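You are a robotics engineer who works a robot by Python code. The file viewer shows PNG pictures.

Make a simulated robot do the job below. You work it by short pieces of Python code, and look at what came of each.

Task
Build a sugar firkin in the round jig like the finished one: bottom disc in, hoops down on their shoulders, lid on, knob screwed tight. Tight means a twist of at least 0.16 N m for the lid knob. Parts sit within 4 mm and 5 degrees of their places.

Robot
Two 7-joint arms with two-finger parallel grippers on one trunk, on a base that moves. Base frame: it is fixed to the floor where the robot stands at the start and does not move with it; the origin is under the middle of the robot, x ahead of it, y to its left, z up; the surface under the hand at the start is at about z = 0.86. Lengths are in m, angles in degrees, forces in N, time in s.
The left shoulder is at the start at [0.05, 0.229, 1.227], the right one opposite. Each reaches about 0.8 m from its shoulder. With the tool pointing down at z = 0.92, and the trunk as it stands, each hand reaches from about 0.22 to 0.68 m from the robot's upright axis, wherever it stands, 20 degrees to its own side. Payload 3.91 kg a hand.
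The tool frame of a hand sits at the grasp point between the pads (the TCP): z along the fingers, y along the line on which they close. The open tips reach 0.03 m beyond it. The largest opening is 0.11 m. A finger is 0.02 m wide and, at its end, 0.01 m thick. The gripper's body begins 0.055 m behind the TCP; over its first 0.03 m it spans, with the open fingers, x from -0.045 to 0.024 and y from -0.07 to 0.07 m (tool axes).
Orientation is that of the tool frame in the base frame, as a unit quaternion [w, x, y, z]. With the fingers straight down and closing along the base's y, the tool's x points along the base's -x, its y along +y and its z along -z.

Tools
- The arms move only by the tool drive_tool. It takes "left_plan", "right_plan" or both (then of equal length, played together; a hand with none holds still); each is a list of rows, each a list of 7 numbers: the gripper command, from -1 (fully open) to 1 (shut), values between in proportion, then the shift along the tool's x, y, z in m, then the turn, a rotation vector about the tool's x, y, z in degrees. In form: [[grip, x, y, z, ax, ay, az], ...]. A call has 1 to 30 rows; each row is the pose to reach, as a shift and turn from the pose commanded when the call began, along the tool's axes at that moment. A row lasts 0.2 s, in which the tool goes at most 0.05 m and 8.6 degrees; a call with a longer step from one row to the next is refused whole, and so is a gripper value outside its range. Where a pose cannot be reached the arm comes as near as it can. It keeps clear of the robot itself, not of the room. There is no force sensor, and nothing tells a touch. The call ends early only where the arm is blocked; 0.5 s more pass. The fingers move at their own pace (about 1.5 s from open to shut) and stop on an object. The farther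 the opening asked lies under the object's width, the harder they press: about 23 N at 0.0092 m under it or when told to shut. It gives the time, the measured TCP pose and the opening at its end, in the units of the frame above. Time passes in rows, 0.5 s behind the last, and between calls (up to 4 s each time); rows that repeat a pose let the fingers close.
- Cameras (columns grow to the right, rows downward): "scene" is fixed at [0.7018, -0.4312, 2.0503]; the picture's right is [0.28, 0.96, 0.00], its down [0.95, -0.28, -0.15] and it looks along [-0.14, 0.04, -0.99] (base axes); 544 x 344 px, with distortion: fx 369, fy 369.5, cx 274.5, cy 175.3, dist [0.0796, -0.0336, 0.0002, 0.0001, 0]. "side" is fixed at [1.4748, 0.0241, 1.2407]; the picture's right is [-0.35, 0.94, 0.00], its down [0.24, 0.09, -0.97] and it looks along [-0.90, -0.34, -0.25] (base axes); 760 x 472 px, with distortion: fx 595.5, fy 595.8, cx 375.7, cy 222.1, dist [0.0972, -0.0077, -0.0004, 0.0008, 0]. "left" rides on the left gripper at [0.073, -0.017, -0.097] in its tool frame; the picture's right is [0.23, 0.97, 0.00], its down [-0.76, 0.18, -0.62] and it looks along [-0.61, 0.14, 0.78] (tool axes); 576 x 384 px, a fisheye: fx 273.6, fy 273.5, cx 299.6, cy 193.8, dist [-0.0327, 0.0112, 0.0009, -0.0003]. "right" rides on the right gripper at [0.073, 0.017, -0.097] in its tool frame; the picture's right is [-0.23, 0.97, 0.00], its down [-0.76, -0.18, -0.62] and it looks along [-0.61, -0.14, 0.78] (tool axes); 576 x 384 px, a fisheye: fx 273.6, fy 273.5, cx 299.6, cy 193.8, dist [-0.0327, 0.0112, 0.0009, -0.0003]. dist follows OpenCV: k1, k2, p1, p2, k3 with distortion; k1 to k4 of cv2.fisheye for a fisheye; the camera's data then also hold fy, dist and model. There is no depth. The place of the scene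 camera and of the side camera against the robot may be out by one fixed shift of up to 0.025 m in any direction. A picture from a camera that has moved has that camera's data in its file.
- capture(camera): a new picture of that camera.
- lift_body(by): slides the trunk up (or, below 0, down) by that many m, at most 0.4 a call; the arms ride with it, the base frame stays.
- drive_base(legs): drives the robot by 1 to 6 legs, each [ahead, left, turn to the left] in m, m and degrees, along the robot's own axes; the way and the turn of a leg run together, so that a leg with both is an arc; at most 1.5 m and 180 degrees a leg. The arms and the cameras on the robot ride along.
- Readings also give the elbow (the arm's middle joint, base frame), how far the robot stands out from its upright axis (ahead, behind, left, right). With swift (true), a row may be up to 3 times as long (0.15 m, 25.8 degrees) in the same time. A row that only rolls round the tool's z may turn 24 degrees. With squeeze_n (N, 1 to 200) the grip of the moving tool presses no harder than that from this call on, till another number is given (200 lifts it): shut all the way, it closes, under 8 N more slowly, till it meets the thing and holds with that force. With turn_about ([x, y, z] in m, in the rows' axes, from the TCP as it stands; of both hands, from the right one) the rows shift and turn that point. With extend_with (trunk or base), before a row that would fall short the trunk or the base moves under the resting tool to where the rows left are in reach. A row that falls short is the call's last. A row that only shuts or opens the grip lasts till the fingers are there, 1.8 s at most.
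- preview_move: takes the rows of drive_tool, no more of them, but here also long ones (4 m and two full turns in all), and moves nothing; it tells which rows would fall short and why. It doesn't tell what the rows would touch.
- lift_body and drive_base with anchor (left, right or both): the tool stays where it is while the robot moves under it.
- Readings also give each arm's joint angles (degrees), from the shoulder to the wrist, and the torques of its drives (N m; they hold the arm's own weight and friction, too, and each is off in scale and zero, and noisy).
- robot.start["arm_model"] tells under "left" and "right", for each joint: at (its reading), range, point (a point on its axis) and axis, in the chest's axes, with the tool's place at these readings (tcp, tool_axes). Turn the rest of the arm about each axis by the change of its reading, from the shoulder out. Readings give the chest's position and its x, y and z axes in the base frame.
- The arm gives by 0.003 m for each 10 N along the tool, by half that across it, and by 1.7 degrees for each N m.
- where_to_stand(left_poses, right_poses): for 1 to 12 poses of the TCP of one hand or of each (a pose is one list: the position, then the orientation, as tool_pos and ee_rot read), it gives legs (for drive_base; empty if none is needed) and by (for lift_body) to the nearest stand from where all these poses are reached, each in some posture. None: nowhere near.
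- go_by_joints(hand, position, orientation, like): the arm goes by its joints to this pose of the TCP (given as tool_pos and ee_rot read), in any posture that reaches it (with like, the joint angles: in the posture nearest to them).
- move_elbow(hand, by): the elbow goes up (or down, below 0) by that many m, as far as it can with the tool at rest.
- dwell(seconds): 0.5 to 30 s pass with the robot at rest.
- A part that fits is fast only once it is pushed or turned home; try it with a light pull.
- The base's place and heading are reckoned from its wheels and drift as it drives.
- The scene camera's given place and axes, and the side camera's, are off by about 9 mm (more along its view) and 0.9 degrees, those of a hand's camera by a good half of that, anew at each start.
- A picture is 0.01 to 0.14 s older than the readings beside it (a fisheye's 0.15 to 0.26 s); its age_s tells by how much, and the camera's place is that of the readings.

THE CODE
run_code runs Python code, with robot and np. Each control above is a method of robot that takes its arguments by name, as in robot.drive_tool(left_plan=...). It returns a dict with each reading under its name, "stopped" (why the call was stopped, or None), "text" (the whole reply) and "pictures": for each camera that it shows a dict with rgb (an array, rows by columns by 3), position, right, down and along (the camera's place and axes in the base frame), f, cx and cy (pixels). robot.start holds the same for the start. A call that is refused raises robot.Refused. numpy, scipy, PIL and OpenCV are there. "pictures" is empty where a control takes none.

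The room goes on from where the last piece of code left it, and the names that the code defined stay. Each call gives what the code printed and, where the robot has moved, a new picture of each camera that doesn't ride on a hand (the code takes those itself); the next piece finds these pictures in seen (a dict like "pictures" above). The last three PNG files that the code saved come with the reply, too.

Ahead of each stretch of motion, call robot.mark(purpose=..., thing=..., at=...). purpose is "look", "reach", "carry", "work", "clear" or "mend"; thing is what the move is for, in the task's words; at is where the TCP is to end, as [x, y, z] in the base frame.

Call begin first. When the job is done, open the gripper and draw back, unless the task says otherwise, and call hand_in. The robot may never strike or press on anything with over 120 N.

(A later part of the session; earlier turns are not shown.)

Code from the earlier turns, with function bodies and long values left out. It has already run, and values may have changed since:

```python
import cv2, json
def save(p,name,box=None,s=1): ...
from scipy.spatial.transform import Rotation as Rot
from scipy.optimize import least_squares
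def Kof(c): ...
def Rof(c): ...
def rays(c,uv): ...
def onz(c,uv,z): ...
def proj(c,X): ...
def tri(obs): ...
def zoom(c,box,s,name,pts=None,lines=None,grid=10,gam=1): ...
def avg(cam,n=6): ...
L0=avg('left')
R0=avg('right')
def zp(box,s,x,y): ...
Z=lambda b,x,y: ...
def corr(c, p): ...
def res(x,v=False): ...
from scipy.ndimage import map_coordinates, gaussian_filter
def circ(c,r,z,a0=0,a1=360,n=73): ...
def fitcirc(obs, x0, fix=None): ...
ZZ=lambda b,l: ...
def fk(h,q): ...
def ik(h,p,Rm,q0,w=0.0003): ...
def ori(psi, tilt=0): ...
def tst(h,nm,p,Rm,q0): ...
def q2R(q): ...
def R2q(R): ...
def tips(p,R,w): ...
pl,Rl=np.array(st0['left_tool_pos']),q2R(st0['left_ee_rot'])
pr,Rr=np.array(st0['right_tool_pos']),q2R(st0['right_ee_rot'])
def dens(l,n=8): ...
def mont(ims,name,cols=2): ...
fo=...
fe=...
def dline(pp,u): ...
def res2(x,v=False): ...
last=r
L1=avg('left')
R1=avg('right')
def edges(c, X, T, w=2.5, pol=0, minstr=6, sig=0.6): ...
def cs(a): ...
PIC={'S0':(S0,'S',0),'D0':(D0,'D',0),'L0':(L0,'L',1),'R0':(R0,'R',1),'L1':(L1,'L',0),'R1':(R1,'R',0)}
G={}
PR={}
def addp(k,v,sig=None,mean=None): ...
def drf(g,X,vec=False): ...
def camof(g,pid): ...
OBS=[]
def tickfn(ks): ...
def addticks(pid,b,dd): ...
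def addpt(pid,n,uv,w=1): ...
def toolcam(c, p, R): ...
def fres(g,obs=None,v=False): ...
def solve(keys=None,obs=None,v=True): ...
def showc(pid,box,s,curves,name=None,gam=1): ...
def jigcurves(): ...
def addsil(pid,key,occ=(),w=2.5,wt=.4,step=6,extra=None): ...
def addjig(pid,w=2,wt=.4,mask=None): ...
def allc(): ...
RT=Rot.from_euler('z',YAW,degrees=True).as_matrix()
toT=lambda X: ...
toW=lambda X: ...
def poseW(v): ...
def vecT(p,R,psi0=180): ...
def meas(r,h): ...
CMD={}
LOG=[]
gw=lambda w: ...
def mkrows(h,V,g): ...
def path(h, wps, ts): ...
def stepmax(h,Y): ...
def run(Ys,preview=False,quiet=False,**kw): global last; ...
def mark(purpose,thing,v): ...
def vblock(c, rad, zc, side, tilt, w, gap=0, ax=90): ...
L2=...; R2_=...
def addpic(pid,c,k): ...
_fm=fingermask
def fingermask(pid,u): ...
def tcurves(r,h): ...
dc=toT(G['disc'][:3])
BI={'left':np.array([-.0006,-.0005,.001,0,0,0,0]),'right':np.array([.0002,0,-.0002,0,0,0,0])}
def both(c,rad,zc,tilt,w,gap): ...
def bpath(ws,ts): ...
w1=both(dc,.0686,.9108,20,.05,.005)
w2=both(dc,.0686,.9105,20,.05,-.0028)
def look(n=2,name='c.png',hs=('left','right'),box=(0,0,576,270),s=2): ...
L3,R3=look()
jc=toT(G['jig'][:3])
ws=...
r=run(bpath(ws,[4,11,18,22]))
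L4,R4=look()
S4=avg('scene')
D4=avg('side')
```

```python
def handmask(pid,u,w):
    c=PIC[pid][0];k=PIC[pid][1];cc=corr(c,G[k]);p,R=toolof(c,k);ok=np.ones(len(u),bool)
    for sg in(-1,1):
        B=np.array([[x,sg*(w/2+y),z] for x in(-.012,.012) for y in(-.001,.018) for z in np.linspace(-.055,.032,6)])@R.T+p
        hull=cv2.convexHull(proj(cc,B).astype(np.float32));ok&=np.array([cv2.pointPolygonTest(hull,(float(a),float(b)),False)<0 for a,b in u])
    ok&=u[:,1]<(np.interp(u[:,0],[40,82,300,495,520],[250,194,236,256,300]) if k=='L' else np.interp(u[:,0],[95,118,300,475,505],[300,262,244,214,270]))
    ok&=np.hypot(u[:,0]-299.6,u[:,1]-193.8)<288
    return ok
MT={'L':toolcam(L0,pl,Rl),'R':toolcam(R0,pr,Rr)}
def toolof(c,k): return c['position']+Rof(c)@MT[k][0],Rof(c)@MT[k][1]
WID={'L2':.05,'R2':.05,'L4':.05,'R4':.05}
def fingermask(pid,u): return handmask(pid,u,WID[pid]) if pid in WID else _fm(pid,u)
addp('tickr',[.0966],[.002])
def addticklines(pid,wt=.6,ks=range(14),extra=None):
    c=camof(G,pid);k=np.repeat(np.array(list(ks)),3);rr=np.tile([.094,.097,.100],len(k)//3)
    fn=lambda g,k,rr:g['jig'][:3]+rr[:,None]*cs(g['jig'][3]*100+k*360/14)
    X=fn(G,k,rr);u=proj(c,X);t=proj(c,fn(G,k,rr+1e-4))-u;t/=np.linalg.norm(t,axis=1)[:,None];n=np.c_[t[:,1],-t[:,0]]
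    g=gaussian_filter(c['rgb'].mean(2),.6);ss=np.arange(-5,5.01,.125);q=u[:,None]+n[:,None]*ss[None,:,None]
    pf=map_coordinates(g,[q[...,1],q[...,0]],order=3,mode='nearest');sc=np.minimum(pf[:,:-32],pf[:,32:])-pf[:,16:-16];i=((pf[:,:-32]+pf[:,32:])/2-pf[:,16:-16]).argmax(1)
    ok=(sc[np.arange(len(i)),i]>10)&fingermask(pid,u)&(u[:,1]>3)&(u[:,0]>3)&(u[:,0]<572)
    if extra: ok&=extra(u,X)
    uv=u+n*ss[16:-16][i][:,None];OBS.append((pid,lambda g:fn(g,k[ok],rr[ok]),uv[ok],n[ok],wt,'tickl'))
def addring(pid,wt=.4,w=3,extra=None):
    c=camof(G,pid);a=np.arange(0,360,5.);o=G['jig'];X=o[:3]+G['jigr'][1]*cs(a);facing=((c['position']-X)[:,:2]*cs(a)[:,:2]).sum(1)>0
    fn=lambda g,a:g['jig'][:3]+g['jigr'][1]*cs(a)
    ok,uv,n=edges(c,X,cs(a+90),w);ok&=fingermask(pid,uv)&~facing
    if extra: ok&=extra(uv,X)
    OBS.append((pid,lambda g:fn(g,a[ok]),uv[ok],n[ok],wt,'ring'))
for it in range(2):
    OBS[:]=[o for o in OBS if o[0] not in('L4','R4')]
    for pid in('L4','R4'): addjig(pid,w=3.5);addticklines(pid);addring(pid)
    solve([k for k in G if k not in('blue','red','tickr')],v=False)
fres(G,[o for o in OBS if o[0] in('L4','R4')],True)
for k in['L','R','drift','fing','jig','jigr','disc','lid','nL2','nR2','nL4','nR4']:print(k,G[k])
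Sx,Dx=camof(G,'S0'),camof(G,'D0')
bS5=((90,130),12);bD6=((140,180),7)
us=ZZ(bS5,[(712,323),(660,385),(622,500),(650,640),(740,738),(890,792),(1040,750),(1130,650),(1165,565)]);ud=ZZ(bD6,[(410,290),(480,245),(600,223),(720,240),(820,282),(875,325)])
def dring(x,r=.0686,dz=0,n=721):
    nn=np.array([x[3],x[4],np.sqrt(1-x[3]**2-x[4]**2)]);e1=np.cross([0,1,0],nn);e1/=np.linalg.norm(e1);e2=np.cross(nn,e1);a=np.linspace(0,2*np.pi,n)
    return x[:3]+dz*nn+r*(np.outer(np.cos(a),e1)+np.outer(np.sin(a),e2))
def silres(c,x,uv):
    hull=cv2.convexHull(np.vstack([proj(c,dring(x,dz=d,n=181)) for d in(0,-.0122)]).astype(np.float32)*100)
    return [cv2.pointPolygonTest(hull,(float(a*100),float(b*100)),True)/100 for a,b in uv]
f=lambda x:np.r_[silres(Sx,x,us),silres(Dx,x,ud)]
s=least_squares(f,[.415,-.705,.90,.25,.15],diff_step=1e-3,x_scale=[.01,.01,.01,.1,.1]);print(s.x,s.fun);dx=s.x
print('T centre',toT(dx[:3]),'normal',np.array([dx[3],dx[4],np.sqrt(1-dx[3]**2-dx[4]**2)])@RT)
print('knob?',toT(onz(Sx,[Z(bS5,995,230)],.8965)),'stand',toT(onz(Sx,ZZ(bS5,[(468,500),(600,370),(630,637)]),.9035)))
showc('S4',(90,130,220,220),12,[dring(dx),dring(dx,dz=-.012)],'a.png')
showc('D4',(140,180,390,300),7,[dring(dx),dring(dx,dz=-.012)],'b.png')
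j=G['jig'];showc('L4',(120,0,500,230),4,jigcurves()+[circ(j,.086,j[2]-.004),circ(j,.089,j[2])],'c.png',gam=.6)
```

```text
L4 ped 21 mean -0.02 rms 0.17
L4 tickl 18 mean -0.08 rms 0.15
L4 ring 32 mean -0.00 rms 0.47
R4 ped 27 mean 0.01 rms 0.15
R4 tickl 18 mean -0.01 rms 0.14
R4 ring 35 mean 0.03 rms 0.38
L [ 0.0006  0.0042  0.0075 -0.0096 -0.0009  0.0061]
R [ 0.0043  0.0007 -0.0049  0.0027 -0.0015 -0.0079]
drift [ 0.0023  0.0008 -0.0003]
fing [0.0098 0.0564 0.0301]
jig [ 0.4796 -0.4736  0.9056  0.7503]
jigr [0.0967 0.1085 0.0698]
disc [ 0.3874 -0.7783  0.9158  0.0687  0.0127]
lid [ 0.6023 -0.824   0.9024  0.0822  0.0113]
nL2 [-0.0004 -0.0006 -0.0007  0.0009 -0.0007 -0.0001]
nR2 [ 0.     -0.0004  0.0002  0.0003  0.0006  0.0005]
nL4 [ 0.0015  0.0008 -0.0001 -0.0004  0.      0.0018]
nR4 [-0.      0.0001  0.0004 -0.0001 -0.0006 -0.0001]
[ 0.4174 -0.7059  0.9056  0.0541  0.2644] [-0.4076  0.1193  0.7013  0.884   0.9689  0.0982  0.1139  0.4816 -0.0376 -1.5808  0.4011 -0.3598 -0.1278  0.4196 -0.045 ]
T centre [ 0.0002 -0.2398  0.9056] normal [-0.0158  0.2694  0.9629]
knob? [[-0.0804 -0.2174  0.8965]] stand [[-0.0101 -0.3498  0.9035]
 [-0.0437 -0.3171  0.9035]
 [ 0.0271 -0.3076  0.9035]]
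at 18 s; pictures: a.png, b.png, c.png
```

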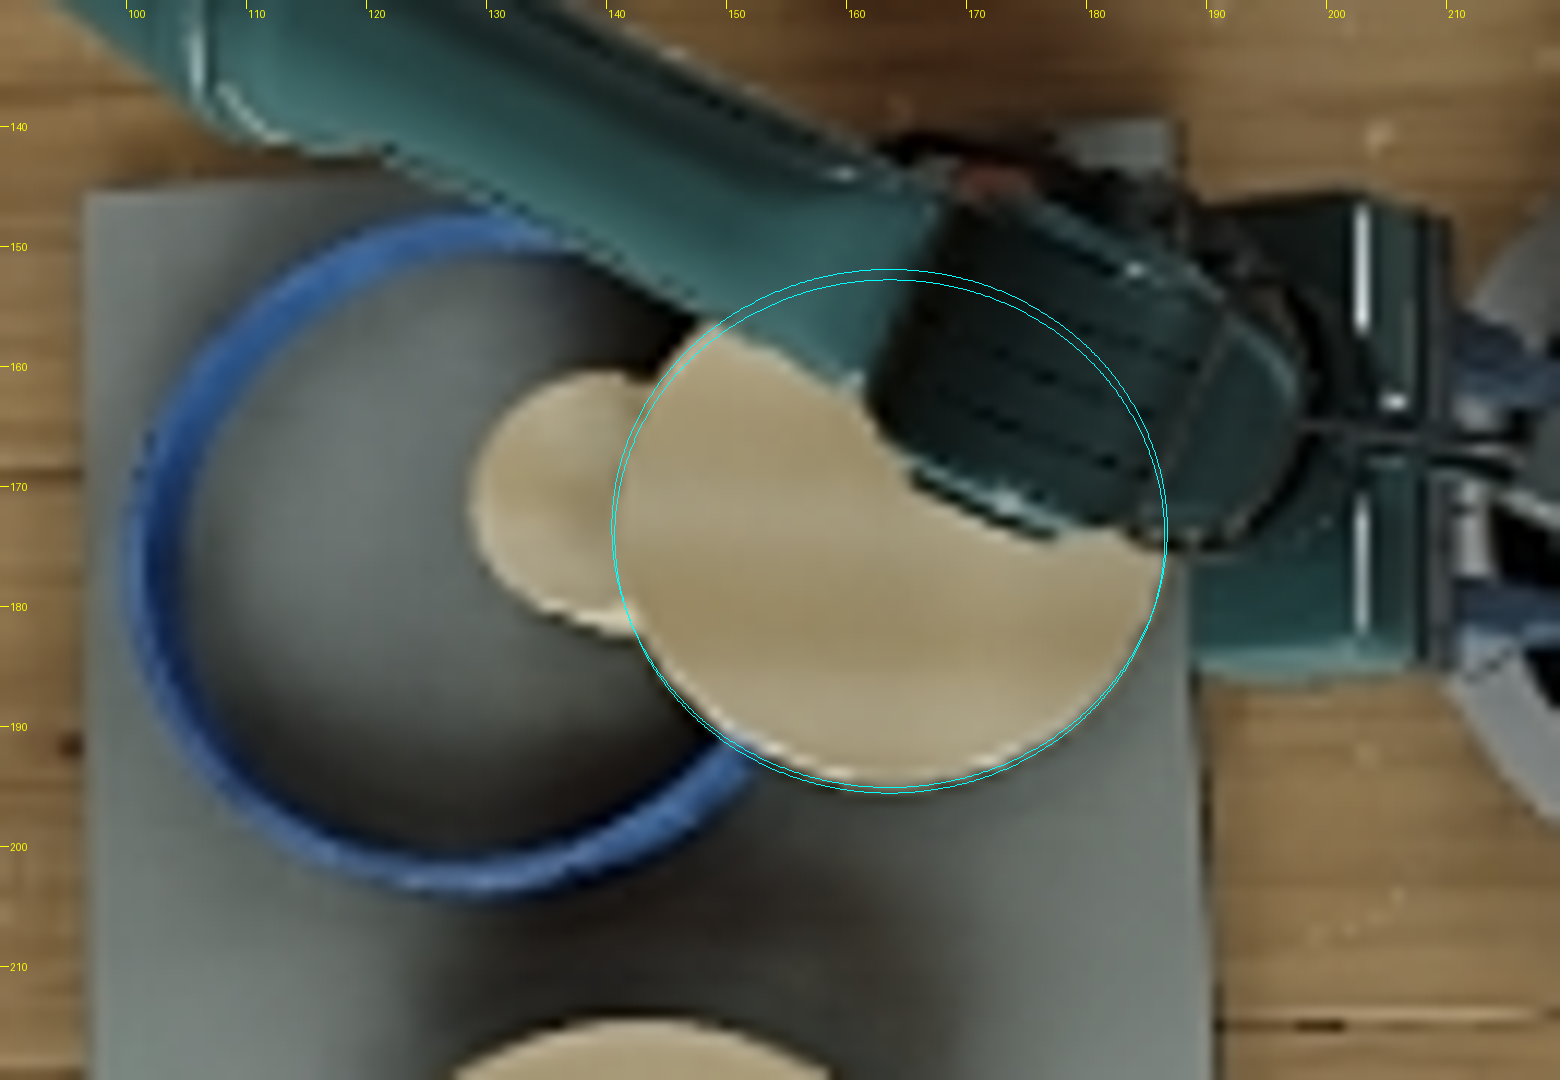

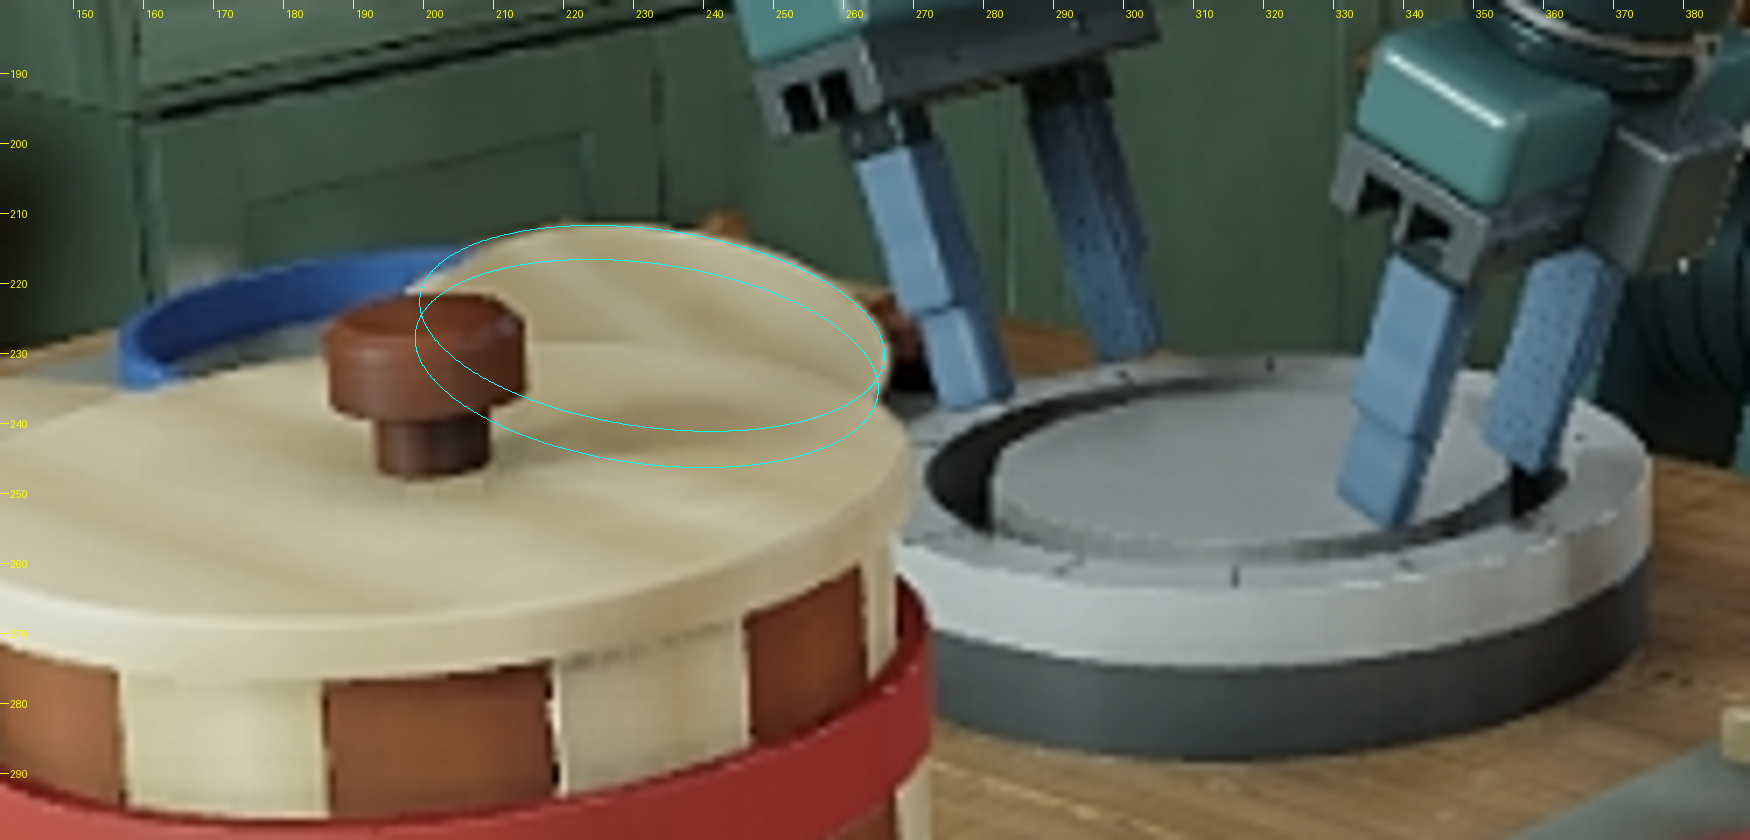

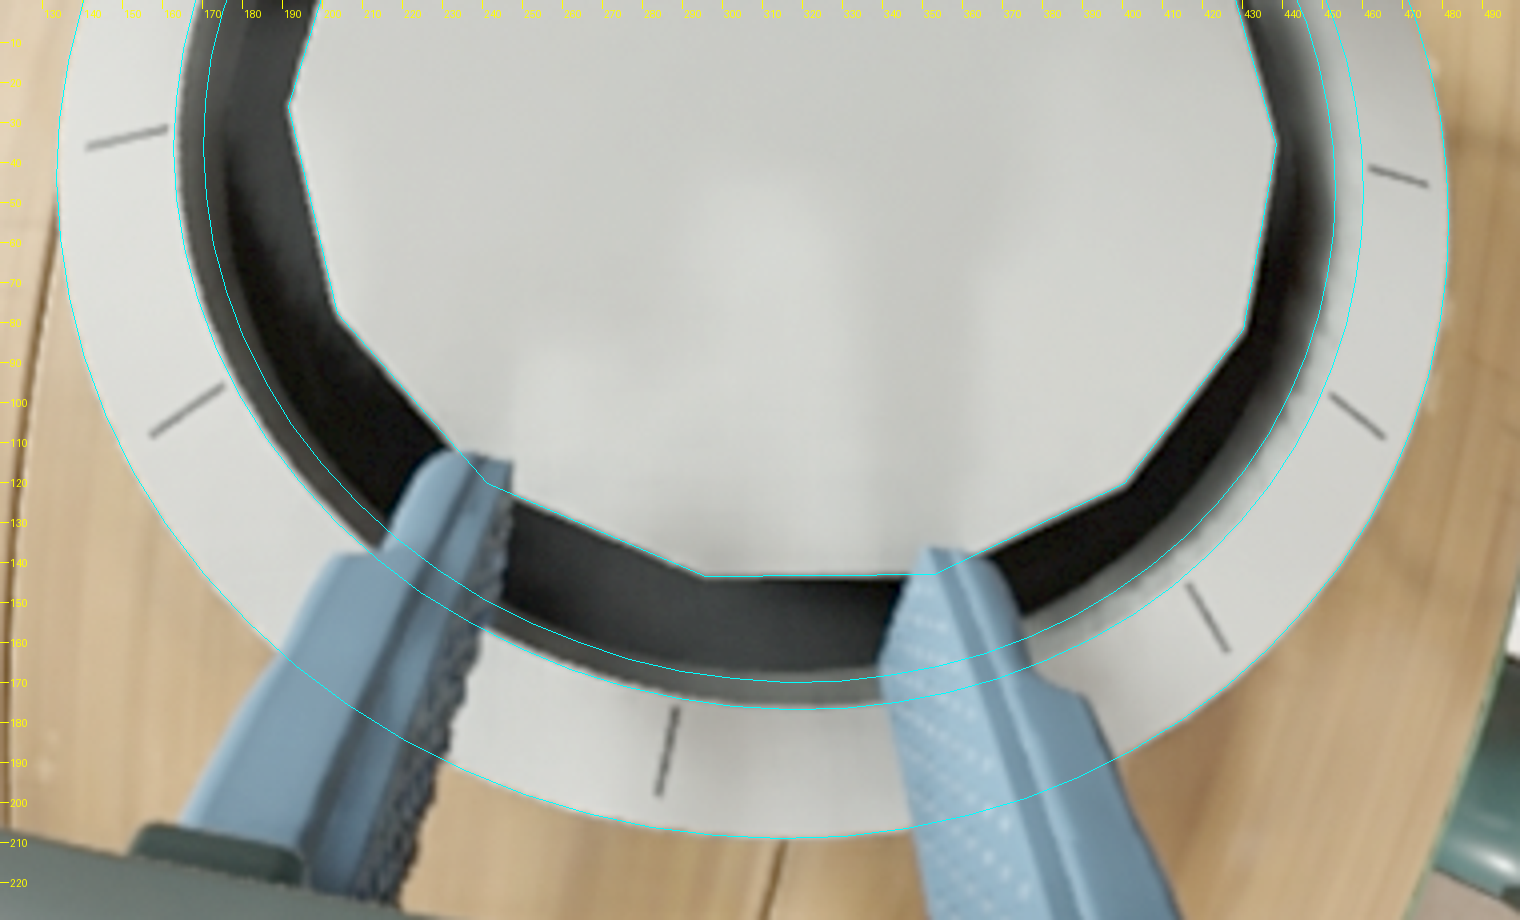

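```python
BI={'left':np.zeros(7),'right':np.array([.001,0,.0004,0,0,0,0])}
def tboth(c,al,gap,up=0,tilt=20,w=.05,rad=.0686,be=0):
    # c: centre of the disc's mid-plane (table axes); al: slope, low side toward +y
    e=np.array([0,np.cos(np.radians(al)),-np.sin(np.radians(al))]);d=np.sqrt(rad**2-(w/2+.001)**2)+gap;o={}
    for h,s,psi in(('left',1,270),('right',-1,90)):
        corner=np.array(c)+s*d*e+[0,0,up];o[h]=np.r_[corner-ori(psi,tilt)@[.01,0,.03],psi,tilt,0,gw(w)]-BI[h]
    return o
c0=np.array([0,-.241,.897])
pre=tboth(c0,18,.012,.022)
a=both([0,-.03],.0686,.945,20,.05,.002);b={h:pre[h]+[0,.025,0,0,0,0,0] for h in pre};b['left'][2]=.96;b['right'][2]=.978
mark('mend','bottom disc',pre['right'])
r=run(bpath([a,b,pre],[3,10,14]))
L5,R5=look();S5=avg('scene',3);D5=avg('side',3)
```

```text
left t 21.7 err mm [ 0.8 -1.4 -0.8] deg [ 0.17  0.13 -0.1 ] w 0.0501 q [92.2, -4.1, -117.8, 75.0, -72.4, 44.5, -19.6] chest z 1.2264
right t 21.7 err mm [1.7 0.8 0.7] deg [ 0.11 -0.07  0.21] w 0.0499 q [44.8, 65.4, -47.5, 100.8, -89.4, 83.4, -60.9] chest z 1.2264
at 22 s; pictures: scene, side, c.png
```

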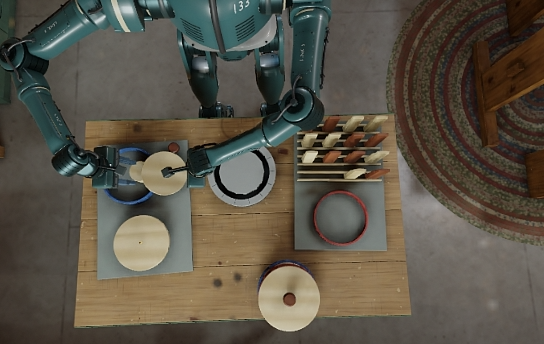

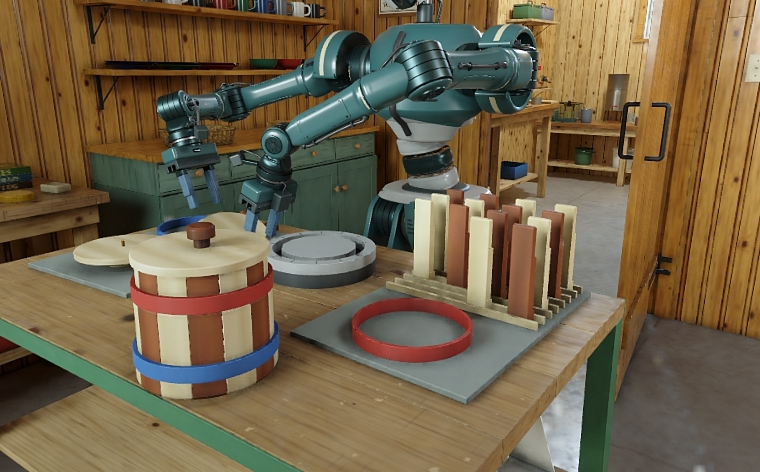

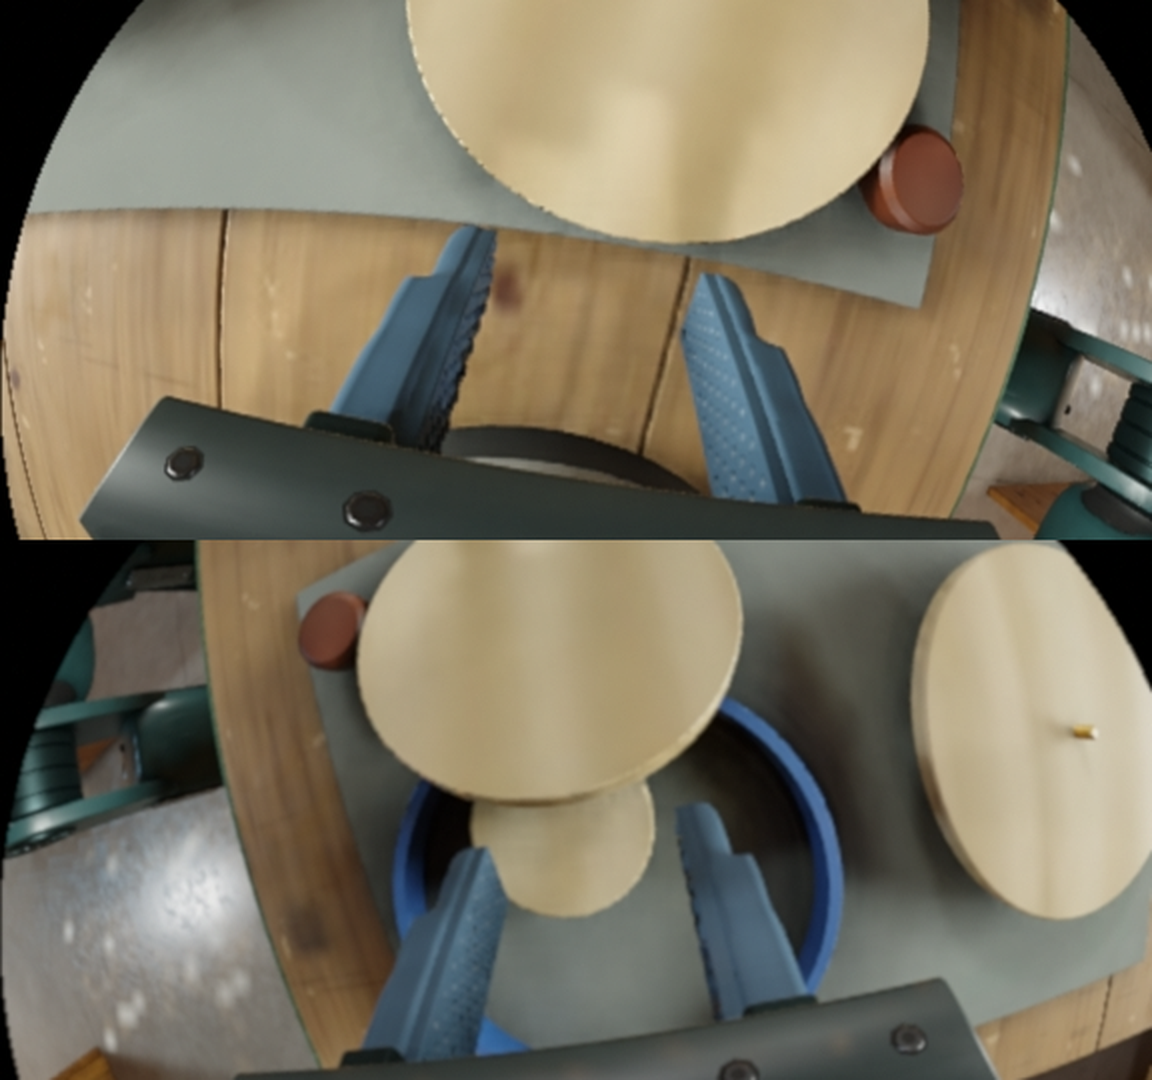

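```python
addpic('L5',L5,'L');addpic('R5',R5,'R');WID['L5']=WID['R5']=.05;PIC['S5']=(S5,'S',0);PIC['D5']=(D5,'D',0)
addsil('R5','lid',w=3,step=4)
def tsil(c,x,a,r=.0687,th=.0122):
    nn=np.array([x[3],x[4],np.sqrt(1-x[3]**2-x[4]**2)]);e1=np.cross([0,1,0],nn);e1/=np.linalg.norm(e1);e2=np.cross(nn,e1)
    rad=np.outer(np.cos(a),e1)+np.outer(np.sin(a),e2);X=x[:3]+r*rad;f=((c['position']-X)*rad).sum(1)>0
    return X-np.outer(f*th,nn),np.cross(nn,rad)
def fitdisc(pids,x,ws=(10,6,3,2),r=.0687,th=.0122,ex={},fixn=False):
    for w in ws:
        dat=[]
        for pid in pids:
            c=camof(G,pid);a=np.radians(np.arange(0,360,4.));X,T=tsil(c,x,a,r,th);ok,uv,n=edges(c,X,T,w if pid[0] in'LR' else min(w,2),minstr=10);ok&=fingermask(pid,uv)
            if pid in ex: ok&=ex[pid](uv)
            dat.append((c,a[ok],uv[ok],n[ok]))
        f=lambda x:np.concatenate([((proj(c,tsil(c,x,a,r,th)[0])-uv)*n).sum(1) for c,a,uv,n in dat]+([x[3:]*1e4] if fixn else []))
        s=least_squares(f,x,loss='soft_l1',f_scale=.4,x_scale=[.01,.01,.01,.1,.1]);x=s.x
    print('n',len(s.fun),'med',np.median(np.abs(s.fun)));return x
dx=fitdisc(['L5','R5','S5'],np.r_[toW([-.002,-.238,.903]),(RT@[0,.29,.95])[:2]])
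nT=np.array([dx[3],dx[4],np.sqrt(1-dx[3]**2-dx[4]**2)])@RT;print(toT(dx[:3]),nT,'lowest',dring(dx,dz=-.0122)[:,2].min())
a=showc('L5',(150,0,520,200),4,[dring(dx),dring(dx,dz=-.012)]+tcurves(last,'left'));b=showc('R5',(130,0,500,220),4,[dring(dx),dring(dx,dz=-.012)]+tcurves(last,'right')+allc()[4:8]);mont([a,b],'a.png',1)
showc('D5',(140,180,390,300),6,[dring(dx),dring(dx,dz=-.012)],'b.png')
```

```text
code25:5: RuntimeWarning: invalid value encountered in sqrt
  nn=np.array([x[3],x[4],np.sqrt(1-x[3]**2-x[4]**2)]);e1=np.cross([0,1,0],nn);e1/=np.linalg.norm(e1);e2=np.cross(nn,e1)
n 171 med 0.26530009062411697
[-0.0027 -0.24    0.9009] [0.0503 0.3047 0.9511] lowest 0.8681453241809464
at 22 s; pictures: a.png, b.png
```

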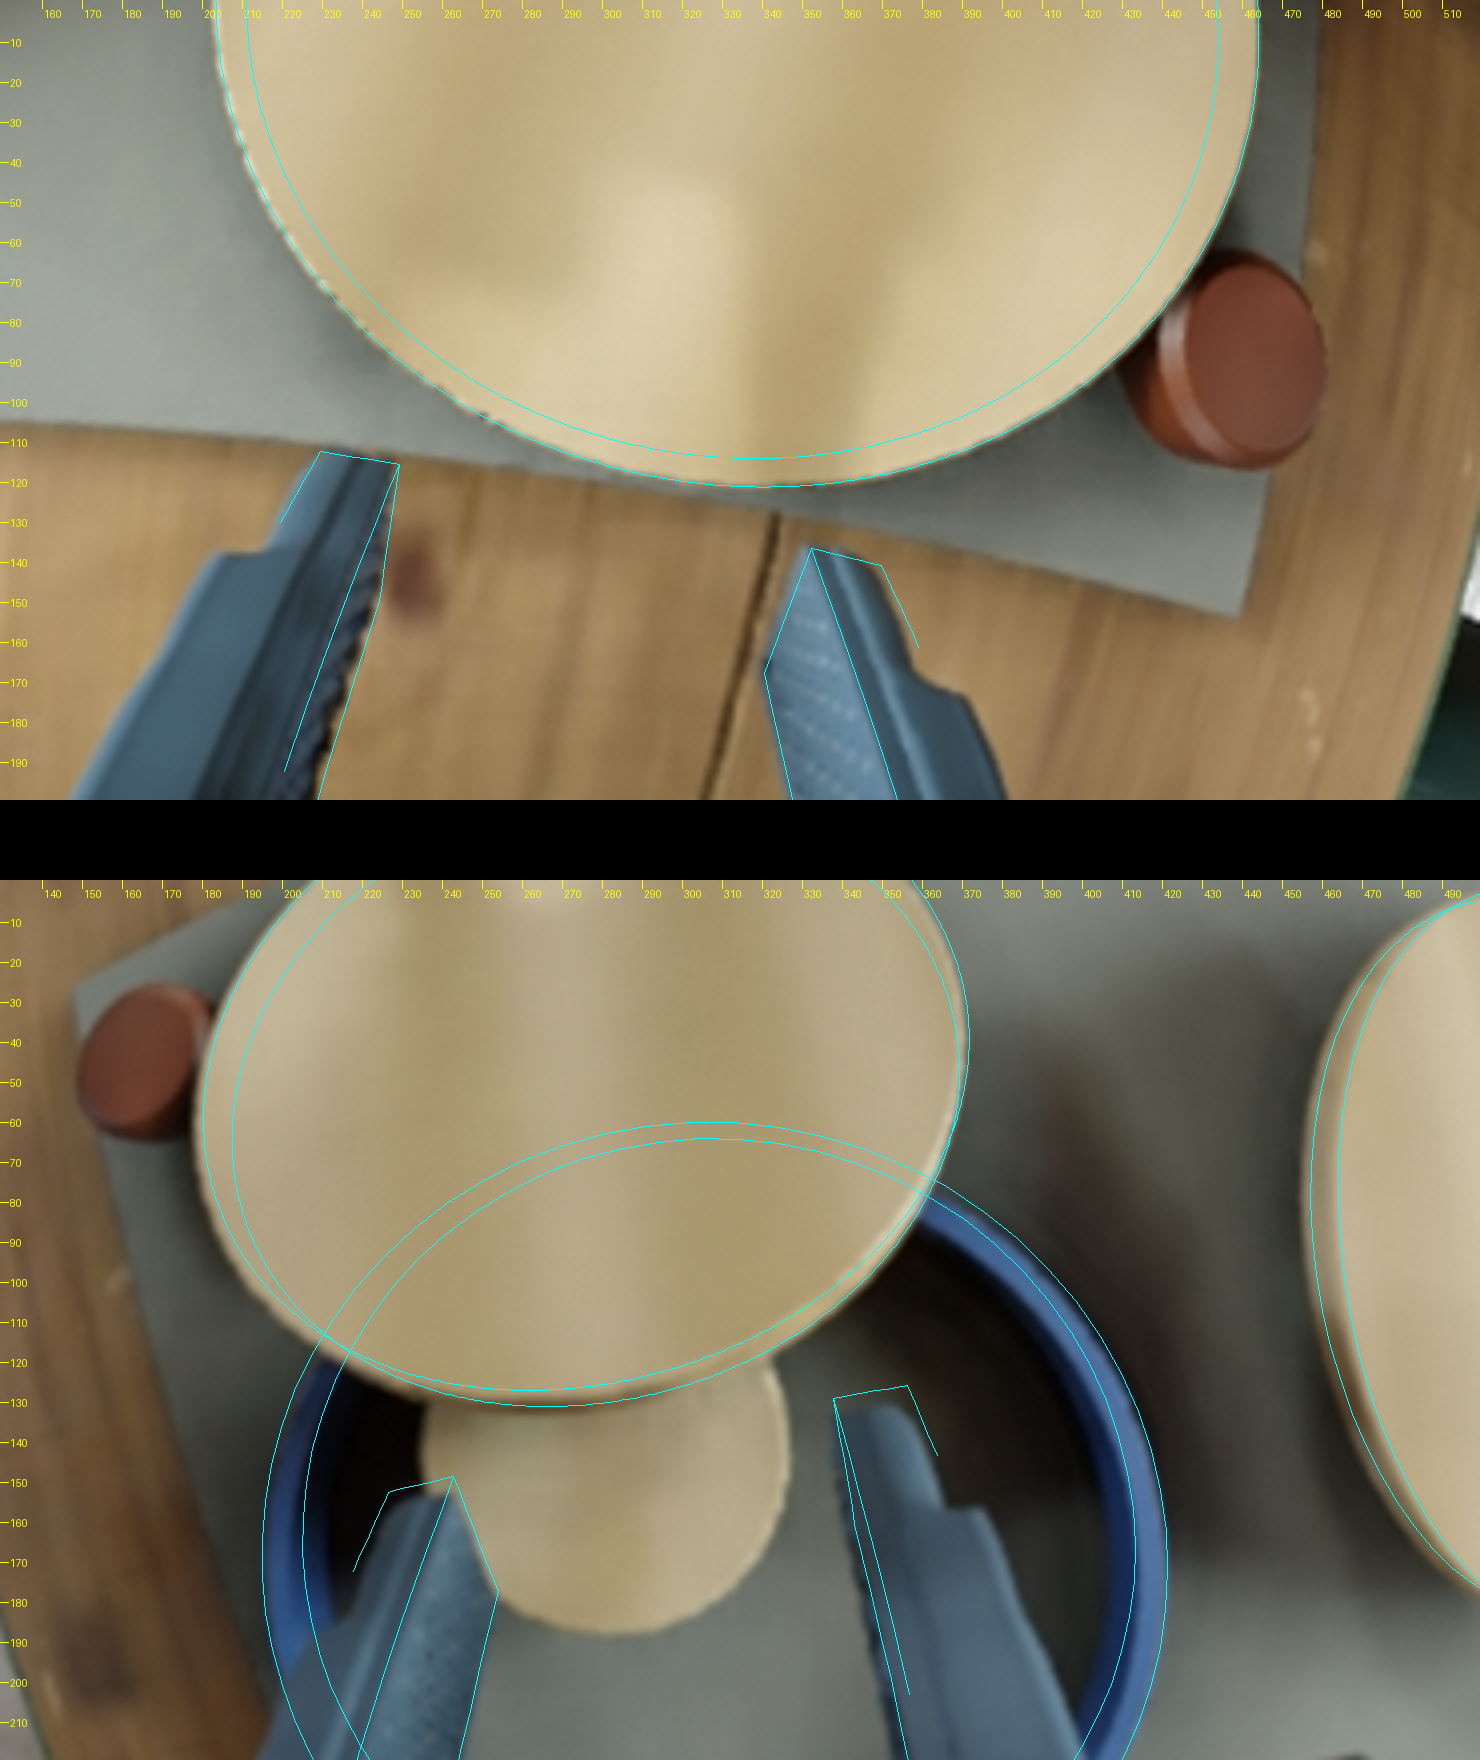

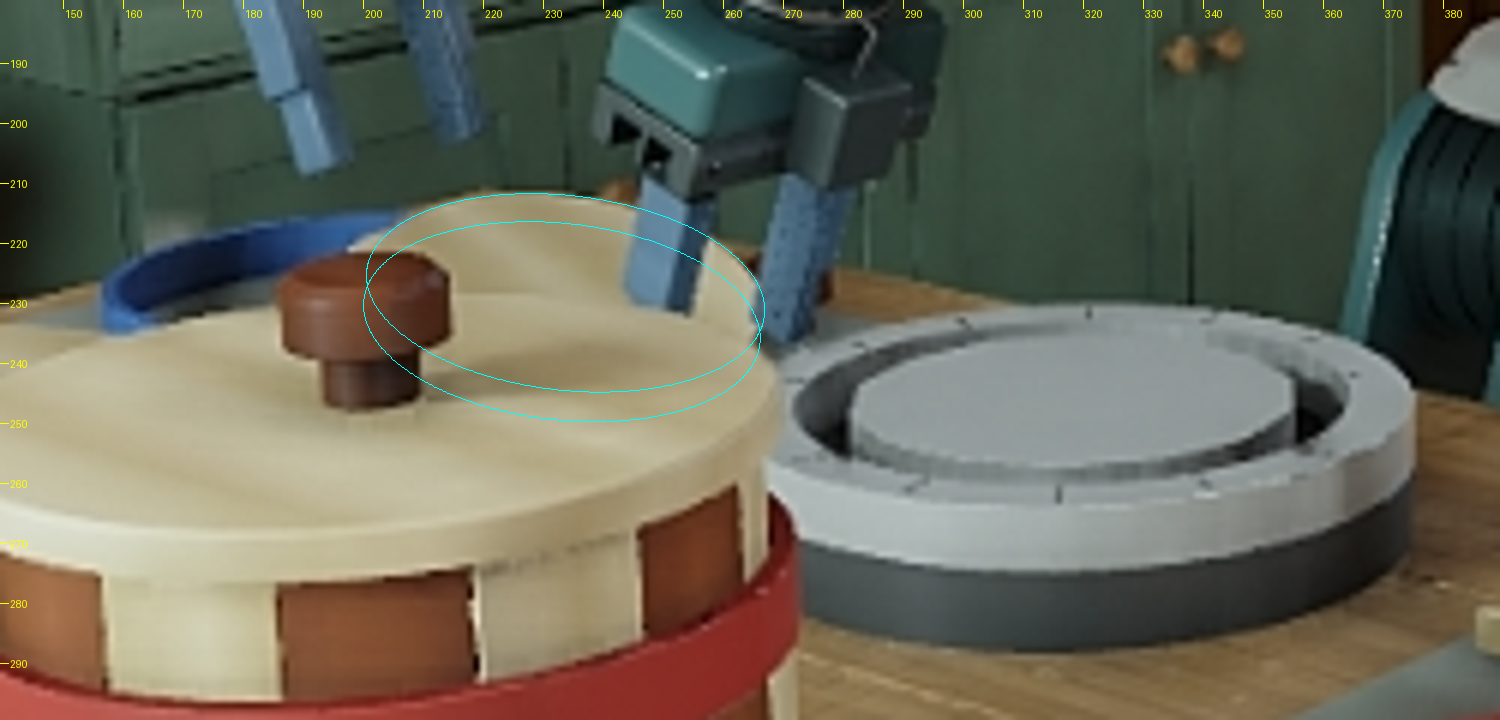

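```python
for h,c,k in(('left',L5,'L'),('right',R5,'R')):
    print(h,'cmd',CMD[h],'read',meas(last,h))
    print(' cam',vecT(*toolof(c,k),CMD[h][3]))
    for i in range(3):
        r=robot.capture(camera=h);print(' cam',vecT(*toolof(r['pictures'][h],k),CMD[h][3]),r['taken'])
def fkT(h,q,r=None):
    r=r or last;A=np.array(r['chest axes']);p,R,_=fk(h,q);return vecT(np.array(r['chest position'])+A@p,A@R,CMD[h][3])
print(r['text'])
for h,cm,m,q,w in LOG:
    p,R,_=fk(h,q);A=Rot.from_euler('z',-13.36,degrees=True).as_matrix()
    f=vecT(np.array([.045,-.3888,1.2263])+A@p,A@R,cm[3]);print(h,'meas-cmd',np.round((m-cm)*[1e3,1e3,1e3,1,1,1],1),'fk-cmd',np.round((f-cm)*[1e3,1e3,1e3,1,1,1],1))
for k,c,n in(('L',L2,0),('R',R2_,1),('L',L3,2),('R',R3,3),('L',L4,4),('R',R4,5)): print(k,np.round((vecT(*toolof(c,k),LOG[n][1][3])-LOG[n][1])*[1e3,1e3,1e3,1,1,1],1))
```

```text
left cmd [  0.      -0.1496   0.9204 270.      20.       0.    ] read [  0.0008  -0.151    0.9196 270.168   20.1328  -0.1048]
 cam [  0.0022  -0.1514   0.9201 270.3294  20.1148  -0.2816]
 cam [  0.0022  -0.1514   0.9201 270.3294  20.1148  -0.2816] 
 cam [  0.0022  -0.1514   0.9201 270.3294  20.1148  -0.2816] 
 cam [  0.0022  -0.1514   0.9201 270.3294  20.1148  -0.2816] 
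right cmd [-0.001  -0.3324  0.9667 90.     20.      0.    ] read [ 0.0007 -0.3316  0.9674 90.1125 19.9335  0.2102]
 cam [ 0.0001 -0.3339  0.9679 90.1045 19.9787  0.214 ]
 cam [ 0.0001 -0.3339  0.9679 90.1045 19.9787  0.214 ] 
 cam [ 0.0001 -0.3339  0.9679 90.1045 19.9787  0.214 ] 
 cam [ 0.0001 -0.3339  0.9679 90.1045 19.9787  0.214 ] 
taken
left meas-cmd [-0.9 -0.9  1.3  0.1  0.2  0.3] fk-cmd [-0.1 -1.3  0.2  0.2  0.2  0.3]
right meas-cmd [ 0.5 -0.1 -0.5 -0.   0.   0.2] fk-cmd [ 1.1 -0.3 -1.3 -0.1  0.1  0.2]
left meas-cmd [ 0.2  2.5 -0.9  0.  -0.3  0.3] fk-cmd [ 1.2  2.3 -0.7  0.  -0.4  0.2]
right meas-cmd [ 1.4 -2.6  1.7 -0.1 -0.5  0. ] fk-cmd [ 1.5 -3.5  0.  -0.3 -0.6  0.1]
left meas-cmd [-0.5 -1.4 -1.9  0.3  0.1 -0.1] fk-cmd [ 1.9 -1.7  1.6  0.3  0.2  0. ]
right meas-cmd [ 2.4 -1.   1.1  0.1 -0.1  0.2] fk-cmd [ 2.7 -0.9  3.2  0.  -0.1  0.1]
left meas-cmd [ 0.8 -1.4 -0.8  0.2  0.1 -0.1] fk-cmd [ 2.1 -1.9  0.4  0.2  0.1 -0. ]
right meas-cmd [ 1.7  0.8  0.7  0.1 -0.1  0.2] fk-cmd [2.6 0.3 0.4 0.1 0.  0.1]
L [ 0.5 -0.3 -0.   0.3  0.2  0.2]
R [ 1.4 -1.8  1.4 -0.   0.   0.2]
L [ 2.6  3.1  0.3  0.1 -0.3  0.2]
R [ 2.6 -3.9  2.2 -0.1 -0.5  0.1]
L [ 3.5 -1.4 -1.3  0.4  0.2 -0.2]
R [ 2.6 -1.4  2.9  0.2  0.1  0.1]
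at 22 s; pictures: none, as the robot has not moved
```

```python
MP={'L':np.array([.073,-.017,-.097]),'R':np.array([.073,.017,-.097])}
prs={'L':[(L0,pl,Rl)],'R':[(R0,pr,Rr)]}
for k,c,n in(('L',L2,0),('R',R2_,1),('L',L3,2),('R',R3,3),('L',L4,4),('R',R4,5),('L',L5,6),('R',R5,7)): prs[k].append((c,*poseW(LOG[n][2])))
prs['L'].append((L1,np.array([0.4503,-0.484,1.1912]),q2R([0,.117,.993,.001])));prs['R'].append((R1,np.array([0.2404,-0.8067,1.1669]),q2R([0,.116,.993,0])))
MR={}
for k in'LR':
    ps=np.array([R.T@(c['position']-p) for c,p,R in prs[k]]);print(k,ps.mean(0),ps.std(0))
    Rs=Rot.from_matrix([R.T@Rof(c) for c,p,R in prs[k]]);MR[k]=Rs.mean().as_matrix();print(MR[k].T,np.degrees((Rs*Rs.mean().inv()).as_rotvec().std(0)))
    MT[k]=(-MR[k].T@MP[k],MR[k].T)
def setcam(c,k,p,R):
    c['position']=p+R@MP[k];c['right'],c['down'],c['along']=(R@MR[k]).T
def fuse(c,k,p,R):
    p2,R2=toolof(c,k);setcam(c,k,(p+p2)/2,Rot.from_matrix([R,R2]).mean().as_matrix())
for k in'LR':
    for c,p,R in prs[k]: fuse(c,k,p,R)
def toolG(g,pid):
    c=camof(g,pid);k=PIC[pid][1];Rc_=Rot.from_rotvec(g[k][3:]).as_matrix();R0c=Rof(c)@Rc_.T;p0=c['position']-R0c@g[k][:3]
    return p0+R0c@MT[k][0],R0c@MT[k][1]
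OBS[:]=[o for o in OBS if o[5]!='fing']
def ffn(g,pid,loc):
    p,R=toolG(g,pid);return (p+R@loc)[None]
for k,h,sg,uv in fo: OBS.append((k+'0',(lambda g,pid=h.upper()+'0',sg=sg:ffn(g,pid,g['fing']*[*sg,1])),np.array([uv]),None,1.5 if k in'LR' else 1,'fing'))
for k,h,sg,uv in fe:
    pid=k+'0';p,R=toolG(G,pid);zs=np.linspace(.03,-.05,200);c=camof(G,pid);pp=proj(c,p+np.array([[G['fing'][0]*sg[0],G['fing'][1]*sg[1],z] for z in zs])@R.T);i=np.linalg.norm(pp-uv,axis=1).argmin();t=pp[i+1]-pp[i-1];t/=np.linalg.norm(t)
    OBS.append((pid,(lambda g,pid=pid,sg=sg,z=zs[i]:ffn(g,pid,np.r_[g['fing'][:2]*sg,z])),np.array([uv]),np.array([[t[1],-t[0]]]),1,'fing'))
for k in PR:
    if k[0]=='n': PR[k]=(np.zeros(6),np.array([.0006]*3+[.001]*3))
FIX=('blue','red','tickr')
solve([k for k in G if k not in FIX],v=False)
for k in['L','R','drift','fing','jig','jigr','disc','lid']+[k for k in G if k[0]=='n']:print(k,G[k])
dx=fitdisc(['L5','R5','S5'],dx,ws=(3,2))
nT=np.array([dx[3],dx[4],np.sqrt(1-dx[3]**2-dx[4]**2)])@RT;print(toT(dx[:3]),nT,'lowest',dring(dx,dz=-.0122)[:,2].min())
for pid,n in(('L2',0),('R2',1),('L4',4),('R4',5),('L5',6),('R5',7)): print(pid,np.round((vecT(*toolG(G,pid),LOG[n][1][3])-LOG[n][1])*[1e3,1e3,1e3,1,1,1],2))
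```

```text
L [ 0.0723 -0.0171 -0.0971] [0.0006 0.0012 0.0007]
[[ 0.2276  0.9737  0.0003]
 [-0.7617  0.1783 -0.6229]
 [-0.6066  0.1416  0.7823]] [0.088  0.0427 0.0789]
R [ 0.0725  0.0171 -0.0965] [0.0007 0.0006 0.0008]
[[-0.2285  0.9736 -0.0003]
 [-0.7619 -0.179  -0.6224]
 [-0.606  -0.142   0.7827]] [0.0532 0.0528 0.0372]
L [ 0.0017  0.0052  0.0087 -0.0061 -0.0012  0.0049]
R [ 0.0042 -0.0001 -0.0043  0.0032 -0.0011 -0.0086]
drift [ 0.0017  0.0013 -0.0004]
fing [0.0099 0.0565 0.0299]
jig [ 0.4789 -0.4728  0.9051  0.7508]
jigr [0.0967 0.1084 0.0698]
disc [ 0.3869 -0.7775  0.9155  0.0686  0.0127]
lid [ 0.6019 -0.823   0.9023  0.0821  0.0119]
nL0 [-0.0003 -0.0004 -0.     -0.0002 -0.0002 -0.0002]
nR0 [ 0.0004  0.0003 -0.0001  0.      0.0001  0.0003]
nL1 [-0.0001  0.0001  0.0003 -0.0003  0.0004 -0.0004]
nR1 [ 0.0002  0.0003 -0.0002 -0.0004  0.0001  0.    ]
nL2 [-0.0008 -0.0003  0.0001  0.0001 -0.0001 -0.0004]
nR2 [-0.0003  0.     -0.      0.      0.0002  0.0001]
nL4 [ 0.0003  0.0009 -0.0003 -0.0003 -0.0003  0.0016]
nR4 [-0.0008 -0.      0.0003  0.     -0.0005 -0.0002]
nL5 [-0. -0. -0.  0. -0. -0.]
nR5 [ 0.0004  0.0004  0.0003 -0.0001 -0.0002  0.0002]
n 178 med 0.18098761636581118
[-0.0034 -0.2402  0.9015] [0.036  0.2824 0.9586] lowest 0.8702829335193503
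L2 [-0.3  -0.42  0.14  0.15  0.18  0.31]
R2 [ 0.57 -0.41 -0.27 -0.03  0.    0.18]
L4 [ 0.27 -0.39 -1.27  0.22  0.16 -0.14]
R4 [ 1.49 -0.61  1.04  0.13 -0.01  0.19]
L5 [ 0.59 -1.35 -0.81  0.19  0.13 -0.16]
R5 [ 1.52 -0.47 -0.02  0.1  -0.07  0.21]
at 22 s; pictures: none, as the robot has not moved
```

```python
BI={'left':np.array([.0003,-.0007,-.0006,0,0,0,0]),'right':np.array([.0013,-.0005,.0002,0,0,0,0])}
c1=np.array([-.0032,-.2418,.8957])
w1=tboth(c1,17.3,.006,.001);w2=tboth(c1,17.3,-.005)
mark('mend','bottom disc',w2['right'])
r=run(bpath([w1,w2],[4,8]))
L6,R6=look()
```

```text
left t 23.6 err mm [ 0.9  3.9 -2.4] deg [ 0.19 -0.78 -0.14] w 0.0501 q [89.8, -7.0, -118.7, 71.6, -73.2, 44.6, -19.4] chest z 1.2264
right t 23.6 err mm [ 1.5 -4.3  2. ] deg [-0.16 -0.71  0.01] w 0.051 q [42.2, 64.2, -49.0, 101.4, -92.5, 80.1, -59.6] chest z 1.2264
at 24 s; pictures: scene, side, c.png
```

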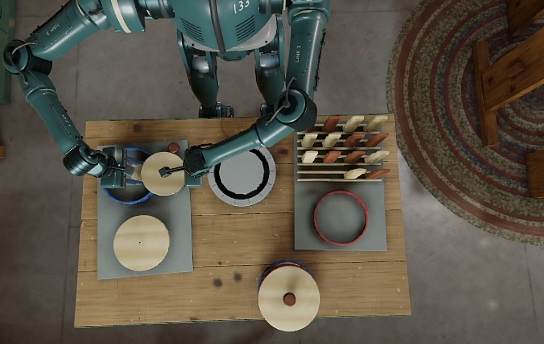

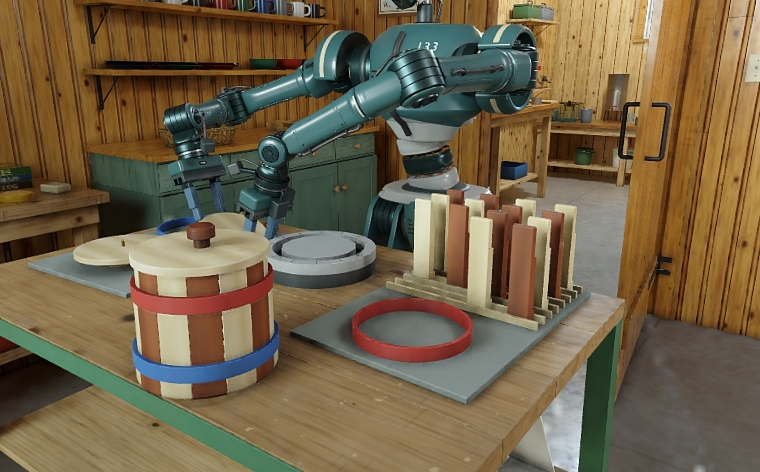

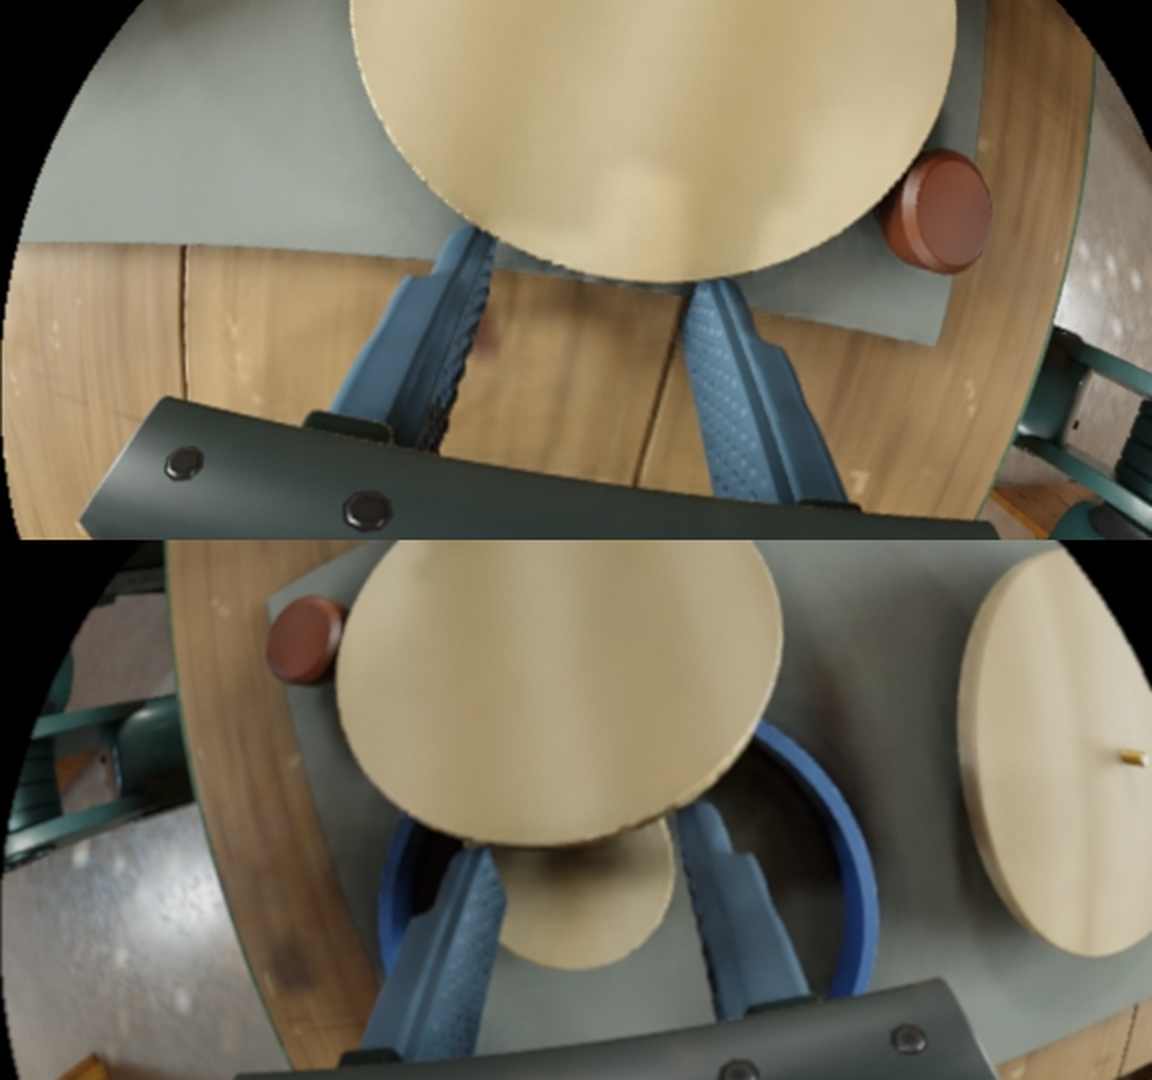

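```python
ws=[tboth(c1+[.004,0,.008],15,-.005),tboth([.003,-.238,.918],5,-.005),tboth([.003,-.225,.926],0,-.005)]
mark('carry','bottom disc',ws[-1]['right'])
r=run(bpath(ws,[4,9,13]))
L7,R7=look()
def grab(pid,c,k,w=None):
    h='left' if k=='L' else 'right';fuse(c,k,np.array(last[h+'_tool_pos']),q2R(last[h+'_ee_rot']));addpic(pid,c,k);WID[pid]=last[h+'_width']
grab('L7',L7,'L');grab('R7',R7,'R')
d7=fitdisc(['L7','R7'],np.r_[toW([.003,-.225,.932]),0,0]);print(toT(d7[:3]),d7[3:])
for pid in('L7','R7'):
    p,R=toolG(G,pid);print(pid,[toT(p+R@[.01,s*.0255,.03]) for s in(-1,1)])
```

```text
left t 26.6 err mm [ 1.6  3.9 -1.5] deg [ 0.19 -0.78 -0.14] w 0.0506 q [95.5, -2.0, -115.7, 77.7, -71.3, 47.9, -19.2] chest z 1.2264
right t 26.6 err mm [ 2.1 -5.5  0.3] deg [-0.26 -0.95  0.07] w 0.0508 q [44.7, 61.9, -49.2, 101.8, -93.4, 82.5, -56.8] chest z 1.2264
n 96 med 0.12779428811971086
[ 0.0054 -0.2245  0.9303] [ 0.021  -0.0143]
L7 [array([ 0.0299, -0.1608,  0.9249]), array([-0.0211, -0.161 ,  0.9251])]
R7 [array([-0.0216, -0.2883,  0.9261]), array([ 0.0294, -0.2885,  0.9261])]
at 27 s; pictures: scene, side, c.png
```

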